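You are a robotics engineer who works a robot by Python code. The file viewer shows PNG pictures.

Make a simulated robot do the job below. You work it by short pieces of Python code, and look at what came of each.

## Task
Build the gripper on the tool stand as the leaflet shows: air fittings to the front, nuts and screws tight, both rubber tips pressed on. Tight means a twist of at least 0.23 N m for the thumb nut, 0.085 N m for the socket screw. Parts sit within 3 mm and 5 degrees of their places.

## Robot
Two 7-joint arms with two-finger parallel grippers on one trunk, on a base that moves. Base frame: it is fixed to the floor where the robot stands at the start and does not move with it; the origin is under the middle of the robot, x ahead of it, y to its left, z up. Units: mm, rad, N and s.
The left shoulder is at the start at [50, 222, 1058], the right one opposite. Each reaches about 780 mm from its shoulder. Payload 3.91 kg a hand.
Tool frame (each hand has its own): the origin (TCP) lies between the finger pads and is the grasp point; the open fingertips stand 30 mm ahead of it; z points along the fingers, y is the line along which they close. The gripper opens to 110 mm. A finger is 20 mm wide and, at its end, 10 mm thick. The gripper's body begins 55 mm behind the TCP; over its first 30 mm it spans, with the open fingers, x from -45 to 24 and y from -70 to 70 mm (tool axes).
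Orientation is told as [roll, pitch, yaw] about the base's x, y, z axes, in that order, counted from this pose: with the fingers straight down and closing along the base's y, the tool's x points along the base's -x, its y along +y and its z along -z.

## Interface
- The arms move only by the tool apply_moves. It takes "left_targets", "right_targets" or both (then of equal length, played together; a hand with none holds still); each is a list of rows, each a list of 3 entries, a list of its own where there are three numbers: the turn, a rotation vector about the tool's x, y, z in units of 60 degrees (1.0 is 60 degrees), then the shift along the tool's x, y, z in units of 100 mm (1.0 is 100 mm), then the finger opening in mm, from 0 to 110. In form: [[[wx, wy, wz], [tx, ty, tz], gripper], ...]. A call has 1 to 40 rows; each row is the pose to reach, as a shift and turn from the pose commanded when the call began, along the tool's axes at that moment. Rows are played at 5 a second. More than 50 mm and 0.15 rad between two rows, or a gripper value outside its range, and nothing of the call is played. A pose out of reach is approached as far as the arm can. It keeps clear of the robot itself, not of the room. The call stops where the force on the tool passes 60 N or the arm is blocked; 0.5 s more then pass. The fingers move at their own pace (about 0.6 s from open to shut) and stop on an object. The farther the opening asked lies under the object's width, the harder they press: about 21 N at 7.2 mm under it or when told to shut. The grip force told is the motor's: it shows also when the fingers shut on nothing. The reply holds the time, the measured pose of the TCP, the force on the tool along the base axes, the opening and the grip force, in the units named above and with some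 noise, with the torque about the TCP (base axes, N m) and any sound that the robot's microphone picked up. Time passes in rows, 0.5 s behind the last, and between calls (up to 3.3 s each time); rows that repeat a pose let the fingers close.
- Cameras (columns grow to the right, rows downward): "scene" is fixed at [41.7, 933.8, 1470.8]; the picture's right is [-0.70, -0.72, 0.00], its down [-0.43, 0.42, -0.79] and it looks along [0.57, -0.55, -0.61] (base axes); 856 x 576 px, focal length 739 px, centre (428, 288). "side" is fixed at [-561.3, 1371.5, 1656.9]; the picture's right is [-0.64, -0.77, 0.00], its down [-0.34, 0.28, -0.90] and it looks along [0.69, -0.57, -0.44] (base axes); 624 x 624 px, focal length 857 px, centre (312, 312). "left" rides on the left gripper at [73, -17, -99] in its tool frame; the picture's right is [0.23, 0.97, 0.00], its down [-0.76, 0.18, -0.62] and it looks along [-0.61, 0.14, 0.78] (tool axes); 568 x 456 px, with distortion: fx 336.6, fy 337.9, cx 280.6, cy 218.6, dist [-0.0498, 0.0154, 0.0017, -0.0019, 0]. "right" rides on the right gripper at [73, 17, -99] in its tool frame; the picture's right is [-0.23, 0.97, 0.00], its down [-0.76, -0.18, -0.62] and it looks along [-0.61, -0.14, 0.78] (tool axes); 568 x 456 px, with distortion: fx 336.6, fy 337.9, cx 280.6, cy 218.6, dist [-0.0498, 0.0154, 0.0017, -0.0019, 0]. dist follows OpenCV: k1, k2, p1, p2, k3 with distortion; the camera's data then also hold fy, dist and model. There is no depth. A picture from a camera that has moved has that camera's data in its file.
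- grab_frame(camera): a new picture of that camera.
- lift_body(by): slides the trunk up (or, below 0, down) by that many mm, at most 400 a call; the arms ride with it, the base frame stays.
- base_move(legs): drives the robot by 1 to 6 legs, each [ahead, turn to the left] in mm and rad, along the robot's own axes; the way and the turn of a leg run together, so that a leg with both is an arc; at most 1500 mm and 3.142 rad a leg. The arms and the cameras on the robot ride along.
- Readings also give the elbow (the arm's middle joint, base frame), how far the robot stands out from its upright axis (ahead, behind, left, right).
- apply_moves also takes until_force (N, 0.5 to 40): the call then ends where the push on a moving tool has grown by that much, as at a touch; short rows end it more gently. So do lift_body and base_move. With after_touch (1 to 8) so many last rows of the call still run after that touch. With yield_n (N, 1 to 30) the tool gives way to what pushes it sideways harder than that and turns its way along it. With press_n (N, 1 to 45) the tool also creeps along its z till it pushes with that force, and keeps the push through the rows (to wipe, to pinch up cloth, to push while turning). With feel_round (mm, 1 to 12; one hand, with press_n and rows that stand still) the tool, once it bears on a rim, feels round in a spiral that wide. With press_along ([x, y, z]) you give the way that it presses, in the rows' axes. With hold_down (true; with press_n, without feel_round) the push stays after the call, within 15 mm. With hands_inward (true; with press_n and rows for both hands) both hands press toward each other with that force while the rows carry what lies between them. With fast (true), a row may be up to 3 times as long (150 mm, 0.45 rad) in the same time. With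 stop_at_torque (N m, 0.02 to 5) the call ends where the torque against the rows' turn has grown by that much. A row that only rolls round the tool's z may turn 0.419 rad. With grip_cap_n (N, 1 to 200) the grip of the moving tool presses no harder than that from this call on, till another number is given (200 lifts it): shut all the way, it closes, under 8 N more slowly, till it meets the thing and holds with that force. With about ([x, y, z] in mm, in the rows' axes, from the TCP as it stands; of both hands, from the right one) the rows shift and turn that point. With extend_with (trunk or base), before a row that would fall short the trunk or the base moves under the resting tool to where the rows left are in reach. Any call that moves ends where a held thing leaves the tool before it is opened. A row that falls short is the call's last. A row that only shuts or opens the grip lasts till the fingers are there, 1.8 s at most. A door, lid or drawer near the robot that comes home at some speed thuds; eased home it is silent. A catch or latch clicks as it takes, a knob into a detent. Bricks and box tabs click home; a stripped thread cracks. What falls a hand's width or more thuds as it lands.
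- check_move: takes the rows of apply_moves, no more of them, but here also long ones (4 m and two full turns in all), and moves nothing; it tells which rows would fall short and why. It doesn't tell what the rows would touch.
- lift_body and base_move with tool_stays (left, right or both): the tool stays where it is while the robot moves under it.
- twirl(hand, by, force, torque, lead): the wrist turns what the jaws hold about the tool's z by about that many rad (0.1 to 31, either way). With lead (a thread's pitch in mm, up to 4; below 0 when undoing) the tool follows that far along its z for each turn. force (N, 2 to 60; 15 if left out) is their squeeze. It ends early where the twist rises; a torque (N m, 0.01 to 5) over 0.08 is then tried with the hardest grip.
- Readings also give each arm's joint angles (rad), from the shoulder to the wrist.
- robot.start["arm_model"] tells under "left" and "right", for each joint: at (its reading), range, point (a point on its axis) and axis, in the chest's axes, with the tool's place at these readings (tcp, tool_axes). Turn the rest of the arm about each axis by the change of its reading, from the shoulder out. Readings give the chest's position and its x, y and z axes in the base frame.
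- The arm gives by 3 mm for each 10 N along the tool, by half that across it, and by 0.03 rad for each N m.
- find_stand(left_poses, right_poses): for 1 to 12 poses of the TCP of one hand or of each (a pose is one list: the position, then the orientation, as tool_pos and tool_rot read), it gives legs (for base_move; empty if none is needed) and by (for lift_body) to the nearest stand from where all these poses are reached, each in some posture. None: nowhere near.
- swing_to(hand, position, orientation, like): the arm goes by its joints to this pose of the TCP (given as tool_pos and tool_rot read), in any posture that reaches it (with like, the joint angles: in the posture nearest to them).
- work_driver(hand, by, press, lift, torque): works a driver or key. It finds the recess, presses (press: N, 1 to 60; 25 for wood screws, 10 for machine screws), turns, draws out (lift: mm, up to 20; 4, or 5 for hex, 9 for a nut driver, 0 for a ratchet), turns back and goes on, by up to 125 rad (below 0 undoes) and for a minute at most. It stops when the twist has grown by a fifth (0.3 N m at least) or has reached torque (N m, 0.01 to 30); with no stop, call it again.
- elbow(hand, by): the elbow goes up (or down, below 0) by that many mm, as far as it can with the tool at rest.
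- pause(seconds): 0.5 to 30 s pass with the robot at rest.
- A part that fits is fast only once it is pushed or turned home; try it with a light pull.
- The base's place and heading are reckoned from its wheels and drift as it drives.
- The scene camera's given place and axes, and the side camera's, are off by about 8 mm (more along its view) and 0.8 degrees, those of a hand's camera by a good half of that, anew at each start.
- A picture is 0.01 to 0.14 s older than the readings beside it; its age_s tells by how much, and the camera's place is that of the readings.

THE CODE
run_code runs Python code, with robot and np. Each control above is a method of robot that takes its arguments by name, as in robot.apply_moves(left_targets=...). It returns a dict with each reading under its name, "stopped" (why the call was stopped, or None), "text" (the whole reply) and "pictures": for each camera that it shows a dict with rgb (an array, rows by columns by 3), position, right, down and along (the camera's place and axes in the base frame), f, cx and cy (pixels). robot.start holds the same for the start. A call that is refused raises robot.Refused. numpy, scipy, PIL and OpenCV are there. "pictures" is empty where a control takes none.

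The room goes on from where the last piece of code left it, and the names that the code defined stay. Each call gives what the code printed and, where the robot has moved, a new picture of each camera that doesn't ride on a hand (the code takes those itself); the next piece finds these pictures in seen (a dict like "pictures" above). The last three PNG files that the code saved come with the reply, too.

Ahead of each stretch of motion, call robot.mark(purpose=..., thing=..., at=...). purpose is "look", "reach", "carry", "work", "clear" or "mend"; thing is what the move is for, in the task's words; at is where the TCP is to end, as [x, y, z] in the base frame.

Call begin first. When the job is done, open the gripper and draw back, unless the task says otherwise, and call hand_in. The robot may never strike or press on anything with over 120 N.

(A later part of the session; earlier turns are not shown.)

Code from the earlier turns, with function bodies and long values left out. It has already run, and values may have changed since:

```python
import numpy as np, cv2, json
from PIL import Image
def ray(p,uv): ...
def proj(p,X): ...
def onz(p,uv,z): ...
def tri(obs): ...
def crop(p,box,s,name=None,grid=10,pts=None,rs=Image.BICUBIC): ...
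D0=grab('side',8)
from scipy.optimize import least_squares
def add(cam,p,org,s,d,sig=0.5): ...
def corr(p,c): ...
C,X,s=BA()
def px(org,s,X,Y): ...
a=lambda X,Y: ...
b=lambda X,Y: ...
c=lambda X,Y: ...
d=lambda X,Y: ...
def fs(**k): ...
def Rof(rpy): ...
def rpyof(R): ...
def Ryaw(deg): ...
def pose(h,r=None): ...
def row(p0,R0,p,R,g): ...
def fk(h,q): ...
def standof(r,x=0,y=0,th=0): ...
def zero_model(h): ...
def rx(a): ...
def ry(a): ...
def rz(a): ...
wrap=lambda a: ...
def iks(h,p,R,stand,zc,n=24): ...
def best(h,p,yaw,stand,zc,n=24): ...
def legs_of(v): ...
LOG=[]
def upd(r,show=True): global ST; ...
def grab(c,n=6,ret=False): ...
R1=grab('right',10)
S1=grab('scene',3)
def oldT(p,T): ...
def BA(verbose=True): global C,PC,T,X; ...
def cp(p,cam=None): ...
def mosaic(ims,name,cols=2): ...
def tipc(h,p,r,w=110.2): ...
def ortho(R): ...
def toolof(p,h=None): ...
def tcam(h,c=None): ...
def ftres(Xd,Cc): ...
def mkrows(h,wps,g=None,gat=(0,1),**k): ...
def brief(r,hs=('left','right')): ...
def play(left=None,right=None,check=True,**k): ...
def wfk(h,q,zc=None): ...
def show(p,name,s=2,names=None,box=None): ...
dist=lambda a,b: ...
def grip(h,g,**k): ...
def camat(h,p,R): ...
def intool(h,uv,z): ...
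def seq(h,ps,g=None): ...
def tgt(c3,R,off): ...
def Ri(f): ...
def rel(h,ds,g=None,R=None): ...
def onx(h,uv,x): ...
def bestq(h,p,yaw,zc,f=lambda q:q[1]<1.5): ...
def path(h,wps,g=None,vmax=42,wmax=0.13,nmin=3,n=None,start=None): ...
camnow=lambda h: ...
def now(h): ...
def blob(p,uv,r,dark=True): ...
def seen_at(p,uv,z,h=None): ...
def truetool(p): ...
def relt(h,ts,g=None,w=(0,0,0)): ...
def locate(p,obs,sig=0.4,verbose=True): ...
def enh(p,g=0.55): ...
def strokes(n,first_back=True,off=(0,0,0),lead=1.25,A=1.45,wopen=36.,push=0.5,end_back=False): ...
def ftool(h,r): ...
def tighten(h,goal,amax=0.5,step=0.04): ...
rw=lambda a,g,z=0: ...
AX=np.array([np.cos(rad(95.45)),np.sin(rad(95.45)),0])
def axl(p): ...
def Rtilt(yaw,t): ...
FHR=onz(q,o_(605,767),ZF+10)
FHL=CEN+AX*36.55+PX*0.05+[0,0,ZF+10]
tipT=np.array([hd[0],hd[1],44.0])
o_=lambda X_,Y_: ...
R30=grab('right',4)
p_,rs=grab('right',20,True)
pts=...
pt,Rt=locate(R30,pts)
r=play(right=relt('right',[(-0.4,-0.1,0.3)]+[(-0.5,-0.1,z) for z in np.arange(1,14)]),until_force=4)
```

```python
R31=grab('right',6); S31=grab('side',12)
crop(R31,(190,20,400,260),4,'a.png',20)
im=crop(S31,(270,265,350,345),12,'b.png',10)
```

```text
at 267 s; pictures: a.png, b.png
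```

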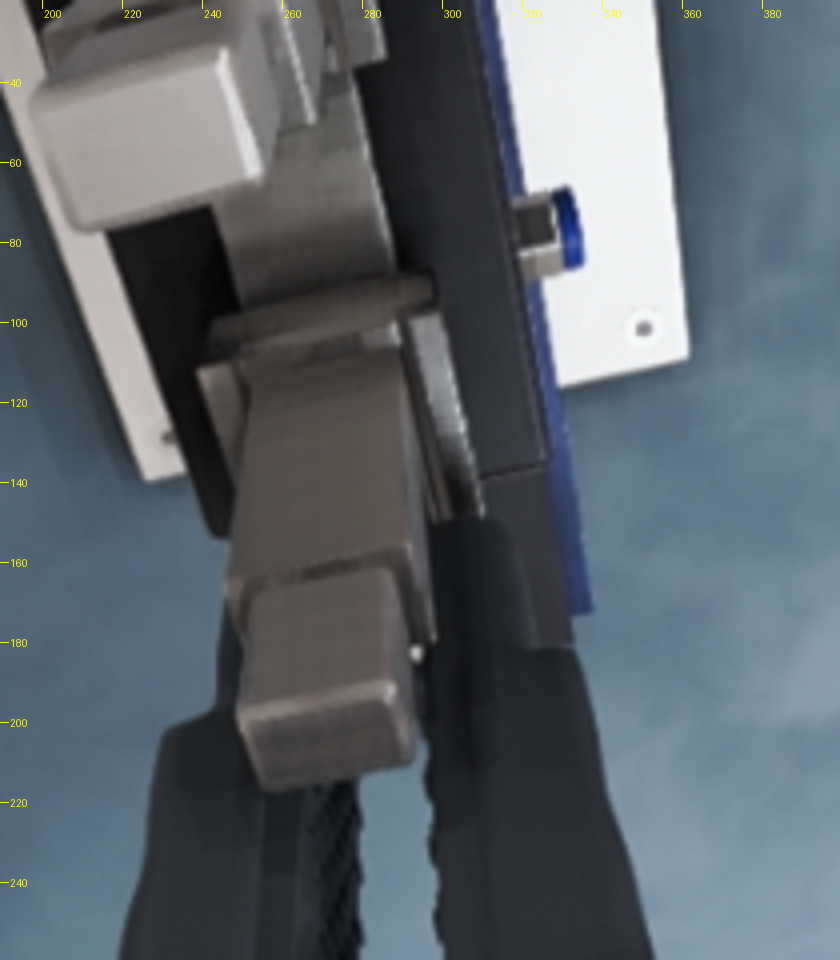

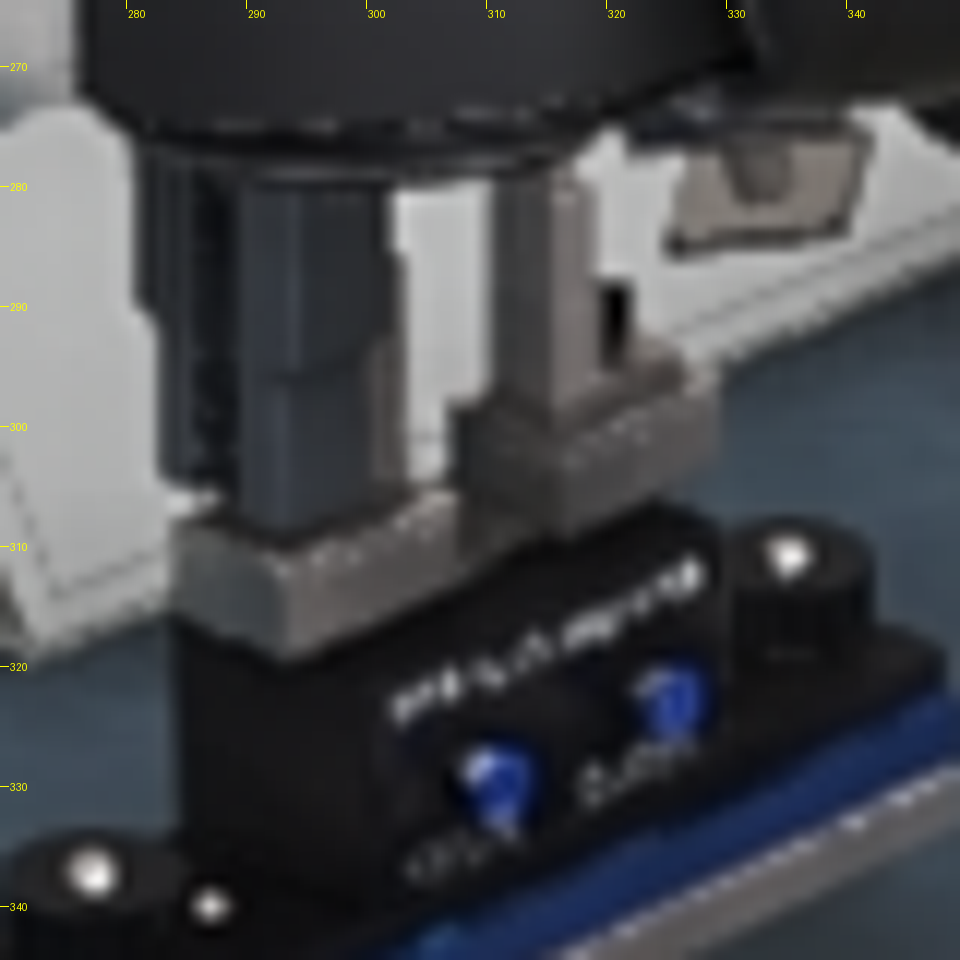

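```python
S31=grab('side',30)
q=dict(S31); q['rgb']=np.clip((S31['rgb']/255.)**0.55*255,0,255).astype(np.uint8)
h0=FHL.copy()
P=[h0,h0+[0,0,8],h0+np.array([*(AX[:2]*17),4.]) if len(AX)>=2 else h0,FHR,FHR+[0,0,10],X['aLon'],X['aLof'],X['aRon'],X['aRin']]
uv=np.atleast_2d(proj(cp(S31),P)); print(uv.round(1))
crop(q,(275,280,335,325),16,'b.png',10,pts=uv)
print([ (l if isinstance(l,str) else type(l)) for l in LOG[-1:]])
```

```text
[[293.1 304.7]
 [293.1 300.9]
 [286.6 305.5]
 [320.1 293.1]
 [320.1 288.5]
 [293.  311.8]
 [283.5 307.6]
 [329.4 295.8]
 [315.7 301.7]]
["clock: 267.2\nleft_tool_pos: [897.8, 454.5, 891.6]\nleft_tool_rot: [-0.003, -0.344, -1.15]\nleft_wrist_force: [0.0, -0.6, 1.1]\nleft_wrist_torque: [-0.01, 0.02, 0.03]\nleft_gripper_width: 34.1\nleft_finger_force: 0.2\nleft_joint angles: [1.358, 0.749, -1.581, 1.196, 1.611, -1.047, -0.372]\nleft_elbow: [668.5, 704.3, 1132.1]\nright_tool_pos: [599.4, 466.3, 984.8]\nright_tool_rot: [-0.002, -0.002, 1.664]\nright_wrist_force: [-1.0, 1.1, 0.2]\nright_wrist_torque: [-0.02, 0.05, -0.02]\nright_gripper_width: 9.3\nright_finger_force: 20.5\nright_joint angles: [1.628, -0.265, -1.632, 1.489, 1.632, -1.497, -0.281]\nright_elbow: [525.9, 188.1, 1194.5]\nright joints allow a turn about the tool's z of: [3.316, -2.618]\ntrunk travel left (down, up): [-421.0, 61.0]\nrobot x, y, heading: [263.3, 419.4, -0.369]\nstands out: [625.0, 293.0, 469.0, 293.0]\nchest position: [262.1, 423.0, 1179.2]\nchest axes: [[0.9333, -0.3591, 0.0002], [0.3591, 0.9333, 0.0], [-0.0002, 0.0001, 1.0]]"]
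at 267 s; pictures: b.png
```

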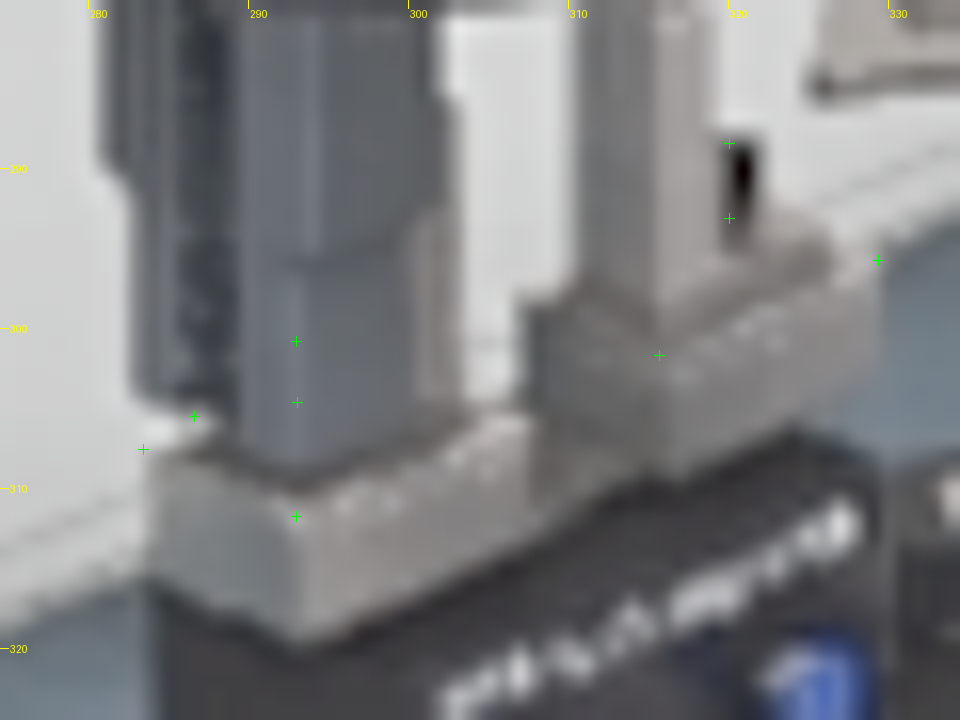

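```python
robot.mark(purpose='clear',thing='socket screw',at=[599,469,1048])
rows_=relt('right',[(0,0,0)],g=20)+relt('right',[(-1,0,-6),(-2,0,-18),(-3,0,-34),(-3,0,-50),(-3,0,-63)],g=20)
r=play(right=rows_)
S32=grab('side',12)
q=dict(S32); q['rgb']=np.clip((S32['rgb']/255.)**0.7*255,0,255).astype(np.uint8)
crop(q,(275,275,335,325),16,'b.png',10,pts=uv[[0,1,3,4]])
```

```text
t 269.0 stopped: None
  > right joints allow a turn about the tool's z of: [3.316, -2.618]
right [ 598.72  467.33 1047.81] [-0.06 -0.13 95.3 ] F [-0.4, 0.6, -0.3] M [0.0, 0.02, -0.03] w 20.1 gf 0.1 q [ 1.72 -0.27 -1.5   1.47  1.71 -1.61 -0.29] zc 1179.2
at 269 s; pictures: scene, side, b.png
```

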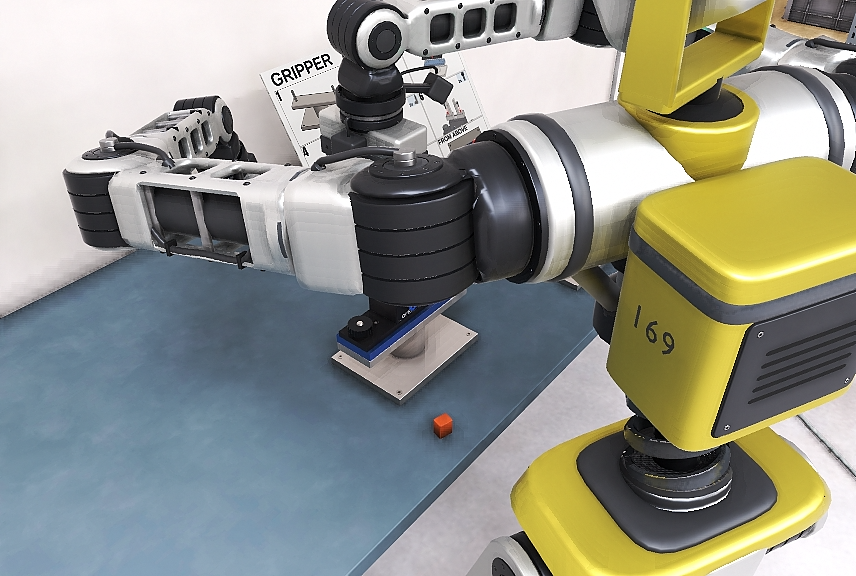

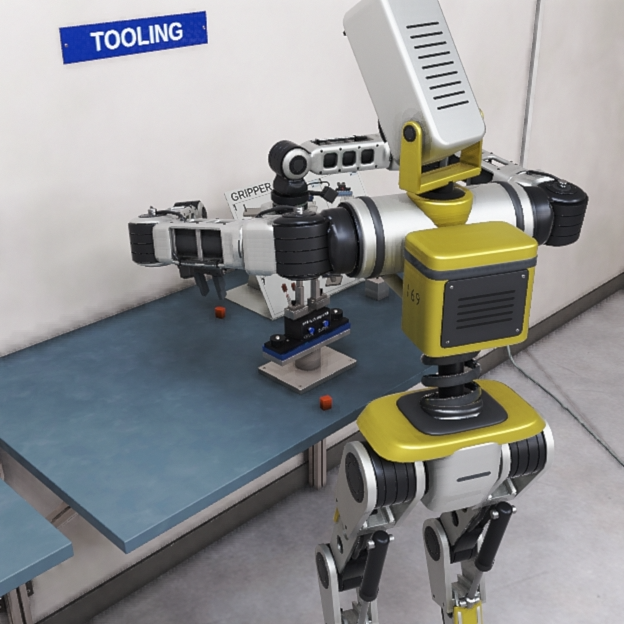

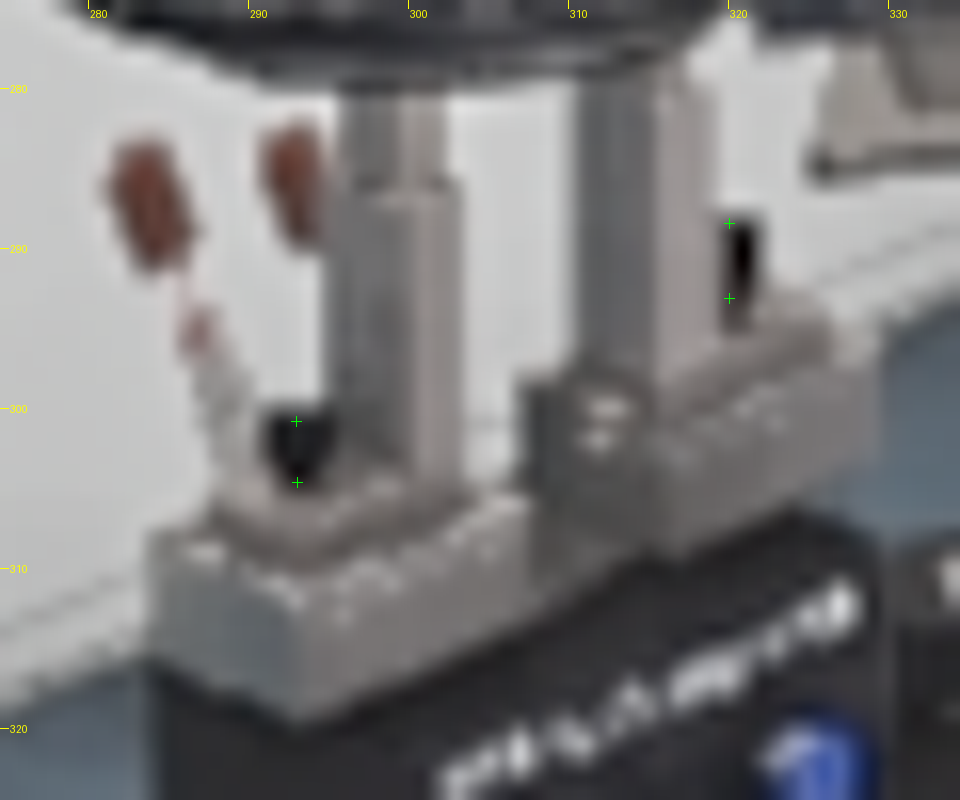

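```python
R32=grab('right',4)
kc=X['kc'].copy(); print(kc)
robot.mark(purpose='reach',thing='hex key',at=[767.6,78.2,1000])
r=play(right=mkrows('right',[((660,330,1050),95),((767.6,82,1005),94)],g=46))
R33=grab('right',6)
Image.fromarray(R33['rgb']).resize((1136,912),Image.BICUBIC).save('a.png')
```

```text
[767.56  78.19 842.26]
t 272.1 stopped: None
  > right joints allow a turn about the tool's z of: [4.363, -1.571]
right [ 769.23   84.38 1004.18] [-0.21  0.13 94.28] F [-0.4, 1.2, 0.9] M [-0.01, 0.0, 0.02] w 46.5 gf 0.1 q [ 1.58  0.25 -1.55  0.83  1.56 -1.6  -1.43] zc 1182.3
at 272 s; pictures: scene, side, a.png
```

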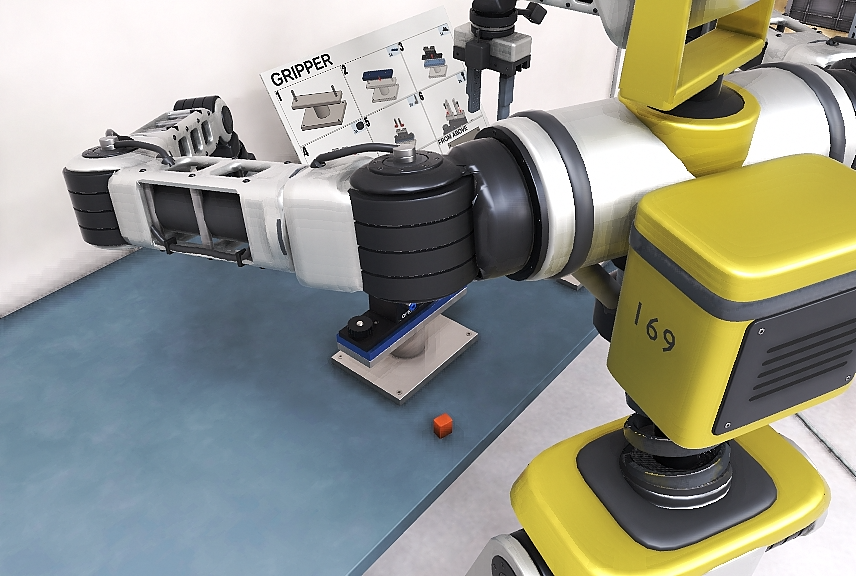

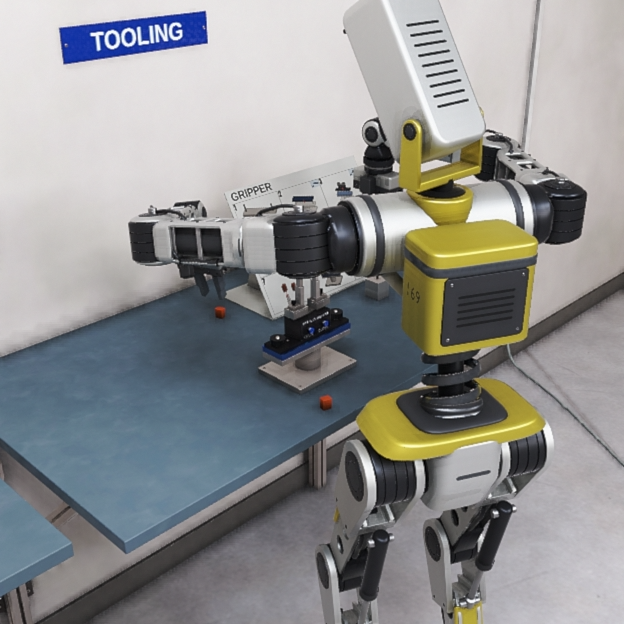

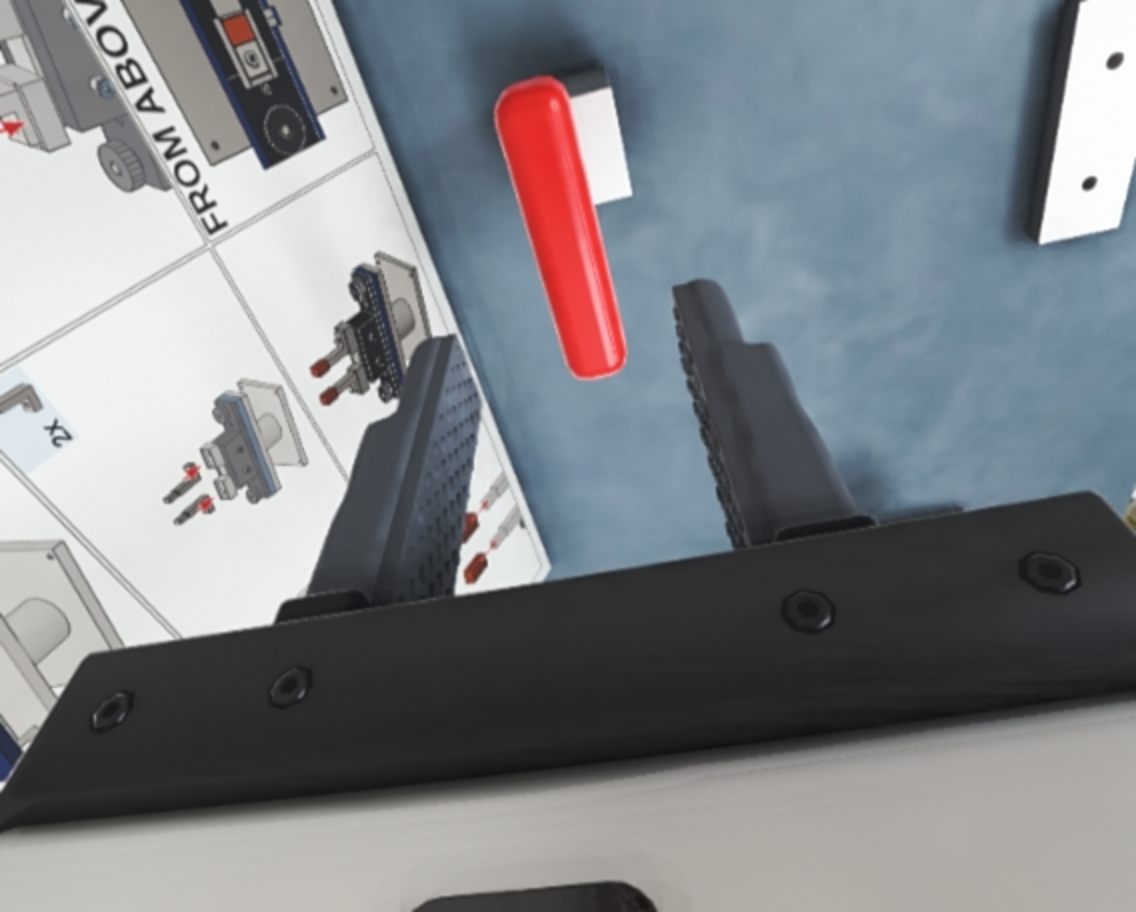

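```python
cands=[]
hc=np.array([767.6,78.2,933])
for k,v in list(globals().items()):
    if isinstance(v,dict) and 'rgb' in v and 'cam' in v and k not in('q','p_','p'):
        try: u=np.ravel(proj(cp(v),hc))
        except Exception as ex: continue
        H,W=v['rgb'].shape[:2]
        if 5<u[0]<W-5 and 5<u[1]<H-5 and (hc-np.array(v['position']))@np.array(v['along'])>0:
            a=v['rgb'][int(u[1])-6:int(u[1])+7,int(u[0])-6:int(u[0])+7].astype(int)
            red=((a[...,0]>a[...,1]*1.8)&(a[...,0]>90)).sum()
            if red>8: cands.append(k); print(k,v['cam'],u.round(0),red,np.round(v['position']),v.get('old'))
crop(R33,(230,20,330,200),6,'a.png',10)
```

```text
S0 scene [490. 137.] 155 [  42.  934. 1471.] True
D0 side [378. 242.] 117 [-561. 1372. 1657.] True
S scene [487. 140.] 155 [  64.  920. 1468.] True
D side [378. 240.] 91 [-553. 1374. 1659.] True
R1 right [181. 241.] 161 [ 591.  367. 1279.] None
S1 scene [490. 137.] 155 [  42.  934. 1471.] None
S2 scene [490. 137.] 155 [  42.  934. 1471.] None
R33 right [287. 123.] 169 [ 757.   11. 1103.] None
at 272 s; pictures: a.png
```

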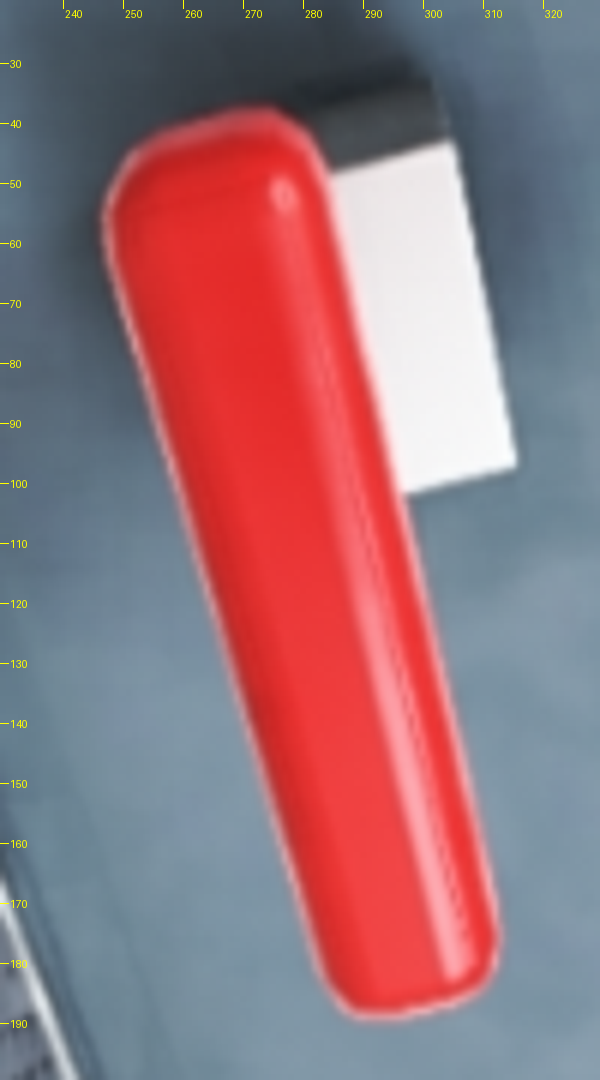

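```python
import cv2
from scipy.spatial import ConvexHull
def redmask(p,c,rad,s=4):
    u=np.ravel(proj(cp(p),c)); x0,y0=max(0,int(u[0])-rad),max(0,int(u[1])-rad)
    a=p['rgb'][y0:int(u[1])+rad,x0:int(u[0])+rad].astype(np.float32)
    a=cv2.resize(a,None,fx=s,fy=s,interpolation=cv2.INTER_CUBIC)
    m=a[...,0]-np.maximum(a[...,1],a[...,2])
    hi=np.percentile(m[m>30],60); M=(m>hi*0.4).astype(np.uint8)
    n,lab,st,_=cv2.connectedComponentsWithStats(M); k=1+np.argmax(st[1:,4])
    cs=max(cv2.findContours((lab==k).astype(np.uint8),cv2.RETR_EXTERNAL,cv2.CHAIN_APPROX_NONE)[0],key=len)[:,0,:].astype(float)
    return (cs+0.5)/s-0.5+[x0,y0]
from scipy.spatial.transform import Rotation as Rot
_d=np.random.RandomState(0).randn(500,3); _d/=np.linalg.norm(_d,axis=1)[:,None]
def rbox(c,R,dim,r):
    h_=np.array(dim)/2-r
    return c+(np.sign(_d)*h_+r*_d)@R.T
ANG=np.linspace(0,2*np.pi,36,endpoint=False); DIRS=np.c_[np.cos(ANG),np.sin(ANG)]
def supp(pts,D=DIRS): return (pts@D.T).max(0)
def hulld(P2,cs):
    H=ConvexHull(P2); return (cs@H.equations[:,:2].T+H.equations[:,2]).max(1)
views=[(R33,100,0.4),(R1,50,0.7),(S1,40,1.0),(D0,30,1.0)]
CS=[redmask(p,hc,rad) for p,rad,_ in views]
mosaic_=[crop(p,tuple(int(v) for v in(c[:,0].min()-8,c[:,1].min()-8,c[:,0].max()+8,c[:,1].max()+25)),s,None,0,pts=c[::40]) for (p,_,_),c,s in zip(views[1:],CS[1:],(6,8,10))]
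W=sum(m.width for m in mosaic_); im=Image.new('RGB',(W,max(m.height for m in mosaic_))); x=0
for m in mosaic_: im.paste(m,(x,0)); x+=m.width
im.save('a.png')
o2=lambda X_,Y_:px((230,20),6,X_,Y_)
for k in('kNL','kFL','kNR','kc'): print(k,X[k],np.ravel(proj(cp(R33),X[k])))
print(o2(456,141),o2(518,465))
```

```text
kNL [746.02  96.71 842.27] [315.66  95.85]
kFL [785.8   99.29 842.26] [265.87 107.  ]
kNR [749.32  57.23 842.26] [305.43  41.64]
kc [767.56  78.19 842.26] [284.57  75.9 ]
(305.5, 43.0) (315.8333333333333, 97.0)
at 272 s; pictures: a.png
```

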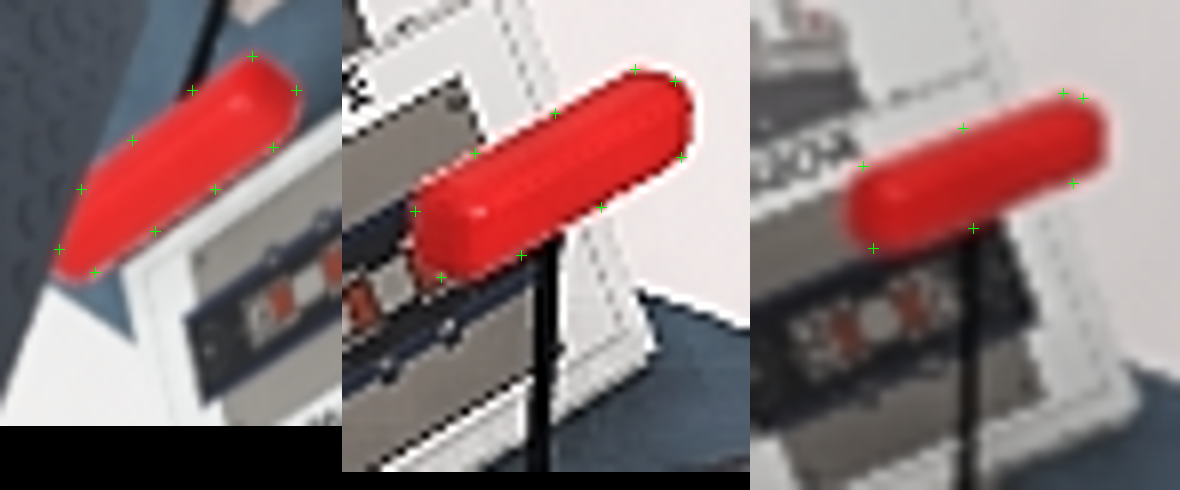

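```python
pt33,Rt33=locate(R33,[('kNR',o2(456,141)),('kNL',o2(518,465))])
print(pt33,np.degrees(rpyof(Rt33)))
def Rz(a): return Rot.from_euler('z',a,degrees=True).as_matrix()
def fh(v):
    P=rbox(v[:3],Rz(v[3]),v[4:7],v[7]); out=[]
    for i,((p,_,sg),cs) in enumerate(zip(views,CS)):
        if i==1: continue
        off=0 if i==0 else v[8+2*(i-2):10+2*(i-2)]
        out.append((supp(proj(cp(p),P)+off)-supp(cs))/sg)
    out.append(v[8:12]/0.4)
    return np.concatenate(out)
s_=least_squares(fh,[767.6,78.2,932,94,80,16,18,4,0,0,0,0],loss='soft_l1'); KH=s_.x; print(KH.round(2),np.abs(s_.fun).mean())
print('in tool',Rt33.T@(KH[:3]-pt33))
```

```text
resid [ 0.1 -0.  -0.1 -0. ] corr [-0.09 -0.64 -0.3 ] [ 0.52 -0.09  0.  ]
[ 769.64   83.5  1004.46] [-0.24  0.12 94.2 ]
[769.08  76.7  930.95  95.16  79.99  17.38  18.81   5.62  -0.03   0.1
   0.     0.07] 0.2753992667643189
in tool [ 6.6   1.35 73.52]
at 272 s; pictures: none, as the robot has not moved
```

```python
Rk=Rot.from_euler('x',0.8,degrees=True).as_matrix()@Ryaw(95.1)
pk=np.array([768.4,76.8,927.0])
robot.mark(purpose='reach',thing='hex key',at=[float(v) for v in pk])
r=play(right=mkrows('right',[((768.5,77.5,975),Rk),(pk,Rk)],g=34,gat=(0.3,1),vmax=25,start=(pt33,Rt33)))
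R34=grab('right',6)
Image.fromarray(R34['rgb']).resize((1136,912),Image.BICUBIC).save('a.png')
```

```text
t 274.4 stopped: None
  > right joints allow a turn about the tool's z of: [4.363, -1.396]
right [769.09  77.86 927.3 ] [ 0.05 -0.66 95.11] F [-0.6, 0.3, -0.8] M [0.01, 0.01, -0.01] w 34.4 gf 0.0 q [ 1.45  0.23 -1.58  0.77  1.53 -1.46 -1.49] zc 1185.1
at 274 s; pictures: scene, side, a.png
```

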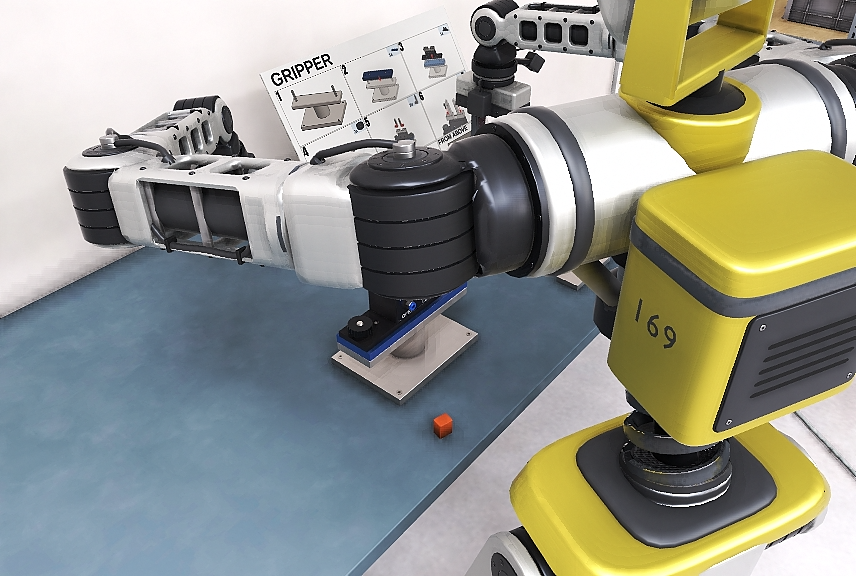

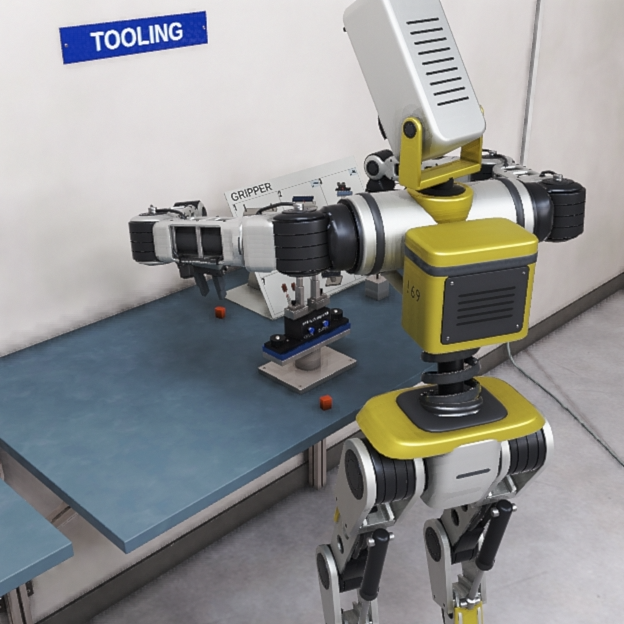

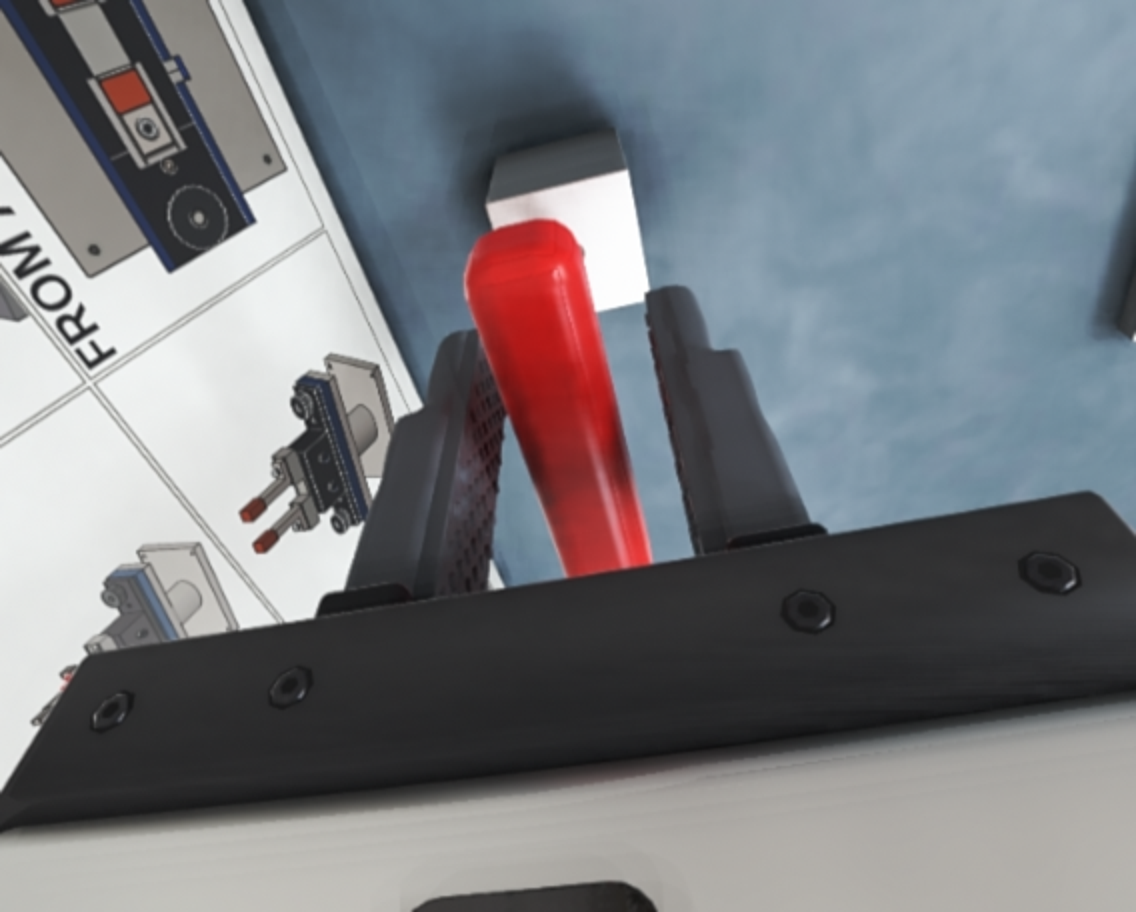

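```python
crop(R34,(220,55,340,175),8,'a.png',10)
```

```text
at 274 s; pictures: a.png
```

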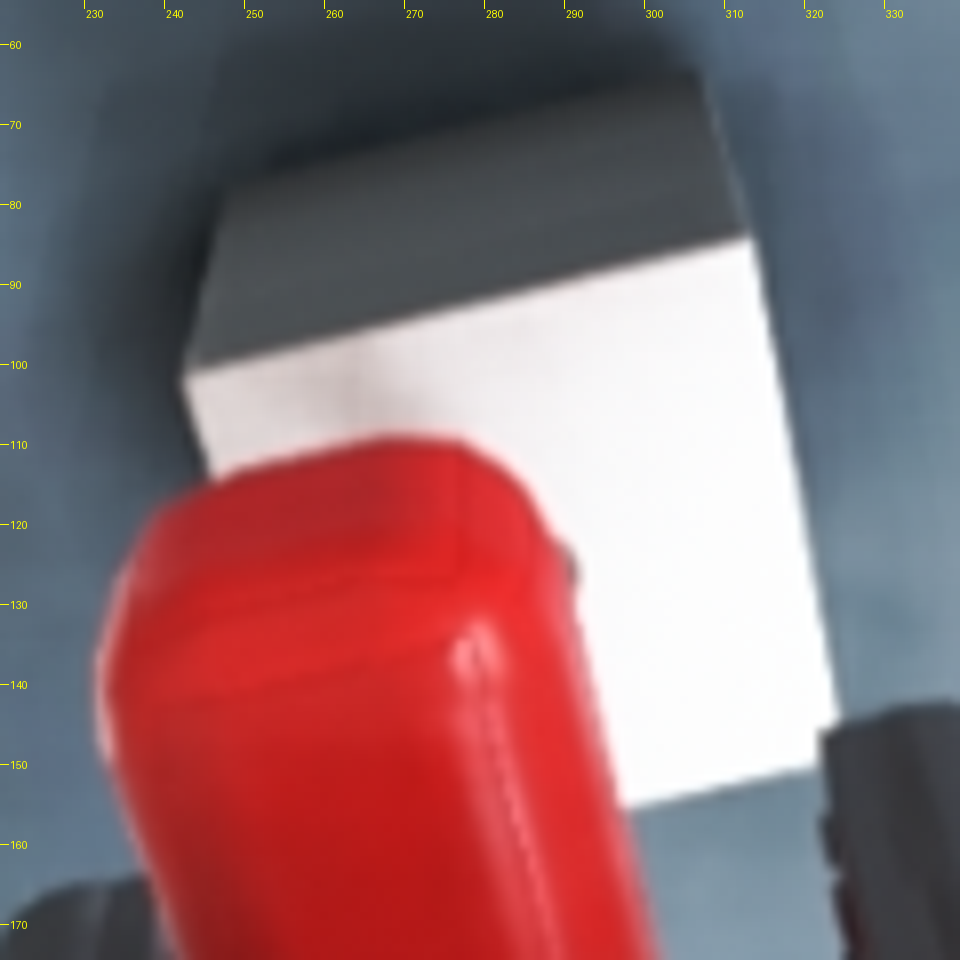

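```python
o3=lambda X_,Y_:px((220,55),8,X_,Y_)
X['kFR']=X['kFL']+X['kNR']-X['kNL']
pt34,Rt34=locate(R34,[('kNR',o3(752,237)),('kFR',o3(183,376))])
print(pt34,np.degrees(rpyof(Rt34)))
print('kNL pred',np.ravel(proj(cp(R34),X['kNL'])))
c34=redmask(R34,KH[:3],140); c34=c34[(c34[:,1]<270)]
c34=c34[~((c34[:,0]<262)&(c34[:,1]>160)&(c34[:,1]<215))][::12]
def fh2(v):
    P=rbox(v[:3],Rz(v[3]),v[4:7],v[7])
    return np.r_[fh(v),hulld(proj(cp(R34),P),c34)/0.6]
s_=least_squares(fh2,KH,loss='soft_l1'); KH2=s_.x; print(KH2.round(2),np.abs(s_.fun).mean())
print('handle in tool',Rt34.T@(KH2[:3]-pt34),'hole in tool',Rt34.T@(X['kc']-pt34))
P=proj(cp(R34),rbox(KH2[:3],Rz(KH2[3]),KH2[4:7],KH2[7])); Hh=ConvexHull(P)
crop(R34,(220,90,340,300),4,'a.png',10,pts=P[Hh.vertices])
```

```text
resid [ 0.3  0.9 -0.3 -1. ] corr [ 0.54 -0.59 -0.79] [ 0.51 -0.21  1.34]
[768.73  76.1  927.2 ] [ 0.1  -0.61 95.04]
kNL pred [324.87 150.03]
[769.17  78.99 925.9   95.    83.55  18.23  17.4    6.28   0.88  -3.01
   0.66  -2.03] 1.1791695824803996
handle in tool [-2.82 -0.69  1.33] hole in tool [-1.26  0.83 84.95]
at 274 s; pictures: a.png
```

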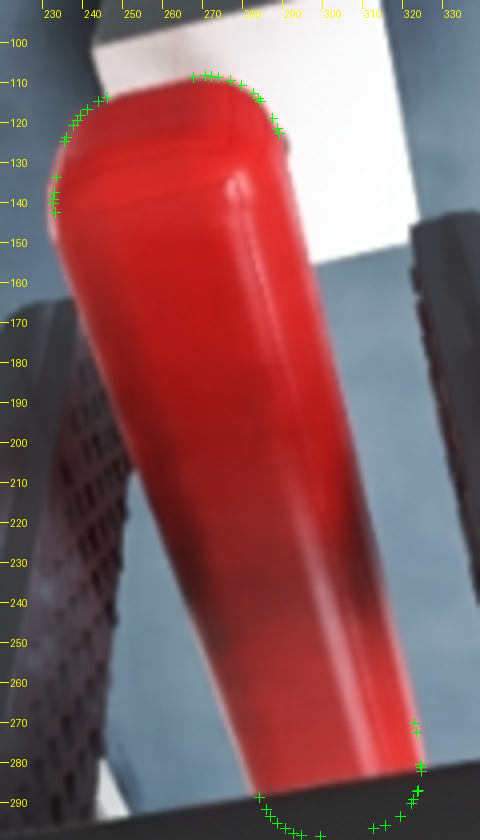

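```python
def edgepts(p,lines,thr=None):
    """sub-pixel red boundary along short segments from inside to outside"""
    from scipy.ndimage import map_coordinates
    a=p['rgb'].astype(float); out=[]
    g=a[...,1]
    for A,B in lines:
        A=np.array(A,float);B=np.array(B,float); t=np.linspace(0,1,81); P=A+t[:,None]*(B-A)
        m=map_coordinates(a[...,0]-a[...,2],[P[:,1],P[:,0]],order=1)
        v=(m[:12].mean()+m[-12:].mean())/2; k=np.argmax(m<v); out.append(P[k])
    return np.array(out)
def outline(p,P2,keep):
    H=ConvexHull(P2); V=P2[H.vertices]; V=np.r_[V,V[:1]]; L=np.r_[0,np.cumsum(np.linalg.norm(np.diff(V,axis=0),axis=1))]
    s=np.arange(0,L[-1],5.); Q=np.c_[np.interp(s,L,V[:,0]),np.interp(s,L,V[:,1])]
    T_=np.roll(Q,-1,0)-np.roll(Q,1,0); T_/=np.linalg.norm(T_,axis=1)[:,None]; N=np.c_[T_[:,1],-T_[:,0]]
    if ((Q-Q.mean(0))*N).sum()<0: N=-N
    return edgepts(p,[(q_-4*n,q_+4*n) for q_,n in zip(Q,N) if keep(q_)])
E34=outline(R34,proj(cp(R34),rbox(KH2[:3],Rz(KH2[3]),KH2[4:7],KH2[7])),lambda q_:q_[1]<275 and not(q_[0]<270 and 160<q_[1]<262) and not(q_[0]>300 and 200<q_[1]<255))
E33=outline(R33,proj(cp(R33),rbox(KH[:3],Rz(KH[3]),KH[4:7],KH[7])),lambda q_:True)
def blk(b):
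    R=Rz(b[2]); c=np.array([b[0],b[1],842.3]); return {k:c+R@np.array(v) for k,v in dict(kNL=(-20,20,0),kFL=(20,20,0),kNR=(-20,-20,0),kFR=(20,-20,0)).items()}
def fj(v,pr=False):
    Rh=Rz(v[3])@Rot.from_euler('y',v[8],degrees=True).as_matrix()
    P=rbox(v[:3],Rh,v[4:7],v[7]); B=blk(v[9:12]); c3,c4=v[12:18],v[18:24]
    q3=corr(R33,C['right']+c3); q4=corr(R34,C['right']+c4)
    o=[hulld(proj(q3,P),E33)/0.8,hulld(proj(q4,P),E34)/0.8,
       (proj(q3,[B['kNR'],B['kNL']])-np.array([o2(456,141),o2(518,465)])).ravel()/0.3,
       (proj(q4,[B['kNR'],B['kFR'],B['kNL']])-np.array([o3(752,237),o3(183,376),(325.2,149.4)])).ravel()/np.array([.3,.3,.3,.3,.5,.5]),
       (supp(proj(cp(S1),P)+v[24:26])-supp(CS[2]))/1.5,(supp(proj(cp(D0),P)+v[26:28])-supp(CS[3]))/1.5,v[24:28]/0.5,
       c3[:3]/1.0,c3[3:]/.002,c4[:3]/1.0,c4[3:]/.002,(v[9:11]-X['kc'][:2])/1.0,[v[8]/1.0]]
    if pr: print([round(float(np.abs(x).mean()),2) for x in o])
    return np.concatenate(o)
v0=np.r_[KH[:8],0,767.6,78.4,5,np.zeros(16)]
xs=np.r_[np.ones(12),[1,1,1,.002,.002,.002]*2,np.ones(4)]
s_=least_squares(fj,v0,x_scale=xs,loss='soft_l1'); KJ=s_.x; fj(KJ,True); print(KJ[:12].round(2)); print((KJ[12:24]/xs[12:24]).round(2),KJ[24:].round(2))
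PC[id(R34)]=KJ[18:24]; pt34,Rt34=truetool(R34); KC=np.array([KJ[9],KJ[10],842.3])
print(pt34,np.degrees(rpyof(Rt34)),'handle in tool',Rt34.T@(KJ[:3]-pt34),'hole in tool',Rt34.T@(KC-pt34))
```

```text
[0.16, 0.25, 0.66, 0.39, 0.13, 0.1, 0.09, 0.43, 0.24, 0.29, 0.4, 0.53, 0.6]
[769.15  76.97 930.84  95.37  80.7   17.69  18.82   6.01  -0.6  767.7
  79.11   5.32]
[ 0.12 -0.43 -0.74 -0.11 -0.35 -0.24  0.12  0.11 -0.63  0.38  0.54  0.27] [0.07 0.02 0.08 0.02]
[769.07  76.68 927.5 ] [ 0.13 -0.61 95.13] handle in tool [-0.32 -0.1  -3.34] hole in tool [-1.63  0.96 85.22]
at 274 s; pictures: none, as the robot has not moved
```

```python
robot.mark(purpose='reach',thing='hex key',at=[768.5,77.8,927.3])
r=play(right=relt('right',[(-1.0,0.6,0)]*2,g=0)+relt('right',[(-1.0,0.6,0)]*2,g=0),grip_cap_n=200)
R35=grab('right',6)
crop(R35,(220,90,340,300),4,'a.png',10)
for nm,H_ in(('R',FHR),('L',FHL)):
  for z in(1075,1105,1150):
    for yw in(95,50,140):
        rows_=[row(*now('right'),np.array([H_[0],H_[1],z]),Ryaw(yw),0)]
        t=robot.check_move(right_targets=rows_)['text']; print(nm,z,yw,t[:110].replace('\n',' '))
```

```text
t 275.3 stopped: None
  > left_mean force: [0.07, -0.05, 0.14]
  > right_mean force: [0.03, 0.44, -0.04]
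  > right joints allow a turn about the tool's z of: [4.363, -1.396]
right [768.64  78.03 927.95] [ 0.01 -0.61 95.11] F [-0.7, -0.1, -0.5] M [0.0, -0.05, 0.03] w 17.3 gf 21.5 q [ 1.45  0.24 -1.58  0.78  1.53 -1.46 -1.48] zc 1185.1
R 1075 95 every row is in reach
R 1075 50 every row is in reach
R 1075 140 every row is in reach
R 1105 95 every row is in reach
R 1105 50 every row is in reach
R 1105 140 every row is in reach
R 1150 95 every row is in reach
R 1150 50 every row is in reach
R 1150 140 every row is in reach
L 1075 95 every row is in reach
L 1075 50 every row is in reach
L 1075 140 every row is in reach
L 1105 95 every row is in reach
L 1105 50 every row is in reach
L 1105 140 every row is in reach
L 1150 95 every row is in reach
L 1150 50 every row is in reach
L 1150 140 every row is in reach
at 275 s; pictures: scene, side, a.png
```

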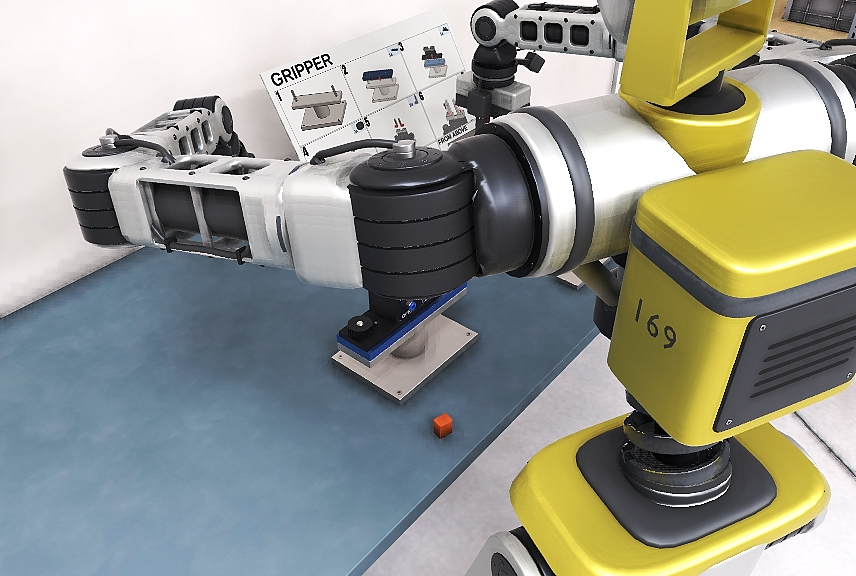

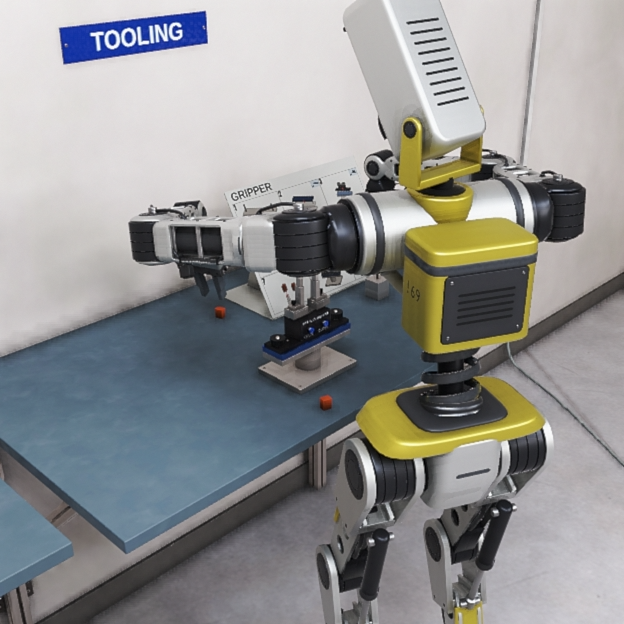

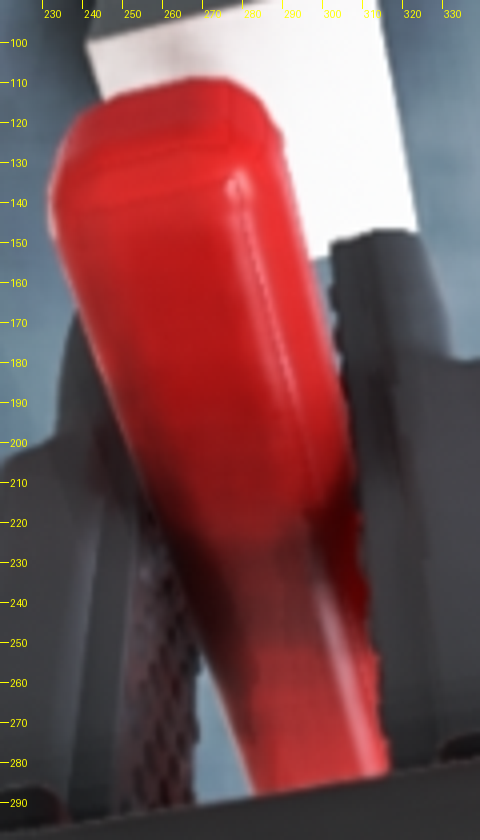

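```python
KG=now('right'); print(KG[0])
p0,R0=KG
robot.mark(purpose='carry',thing='hex key',at=[608.7,385.5,1105])
tgt=np.array([FHR[0]+0.2,FHR[1]-2.5,1107])
rows_=mkrows('right',[(p0-R0[:,2]*25,R0),(p0-R0[:,2]*58,R0),((752,110,1035),95.3),((650,310,1110),95.4),(tgt,95.45)],g=0,vmax=36)
print(len(rows_),[np.round(np.array(r_[1])*100,1).tolist() for r_ in rows_[:5]])
```

```text
[768.64  78.03 927.95]
16 [[-0.0, -0.0, -11.9], [0.0, -0.0, -40.8], [-4.5, 1.8, -73.9], [-25.4, 10.1, -99.2], [-51.4, 20.5, -118.4]]
at 275 s; pictures: none, as the robot has not moved
```

```python
p1=p0-R0[:,2]*52
_,ps=path('right',[(p0-R0[:,2]*75,R0),((748,118,1045),95.3),((650,310,1110),95.4),(tgt,95.45)],vmax=38,start=(p1,R0))
rows_=relt('right',[(0,0,-z) for z in(3,10,21,35,52)],g=0)+[row(p0,R0,p,R,0) for p,R in ps]
r=play(right=rows_)
R36=grab('right',6); S36=grab('side',16)
crop(R36,(220,40,360,180),7,'a.png',10)
q=dict(S36); q['rgb']=np.clip((S36['rgb']/255.)**0.7*255,0,255).astype(np.uint8)
crop(q,(285,265,345,315),16,'b.png',10,pts=uv[[0,1,3,4]])
```

```text
t 279.4 stopped: None
  > right joints allow a turn about the tool's z of: [3.84, -2.618]
right [ 608.03  386.24 1107.41] [ 0.35 -0.2  94.97] F [0.4, -0.1, -0.6] M [0.02, 0.02, 0.02] w 17.3 gf 21.1 q [ 1.79 -0.02 -1.41  1.59  1.8  -1.72 -0.38] zc 1182.7
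at 279 s; pictures: scene, side, a.png, b.png
```

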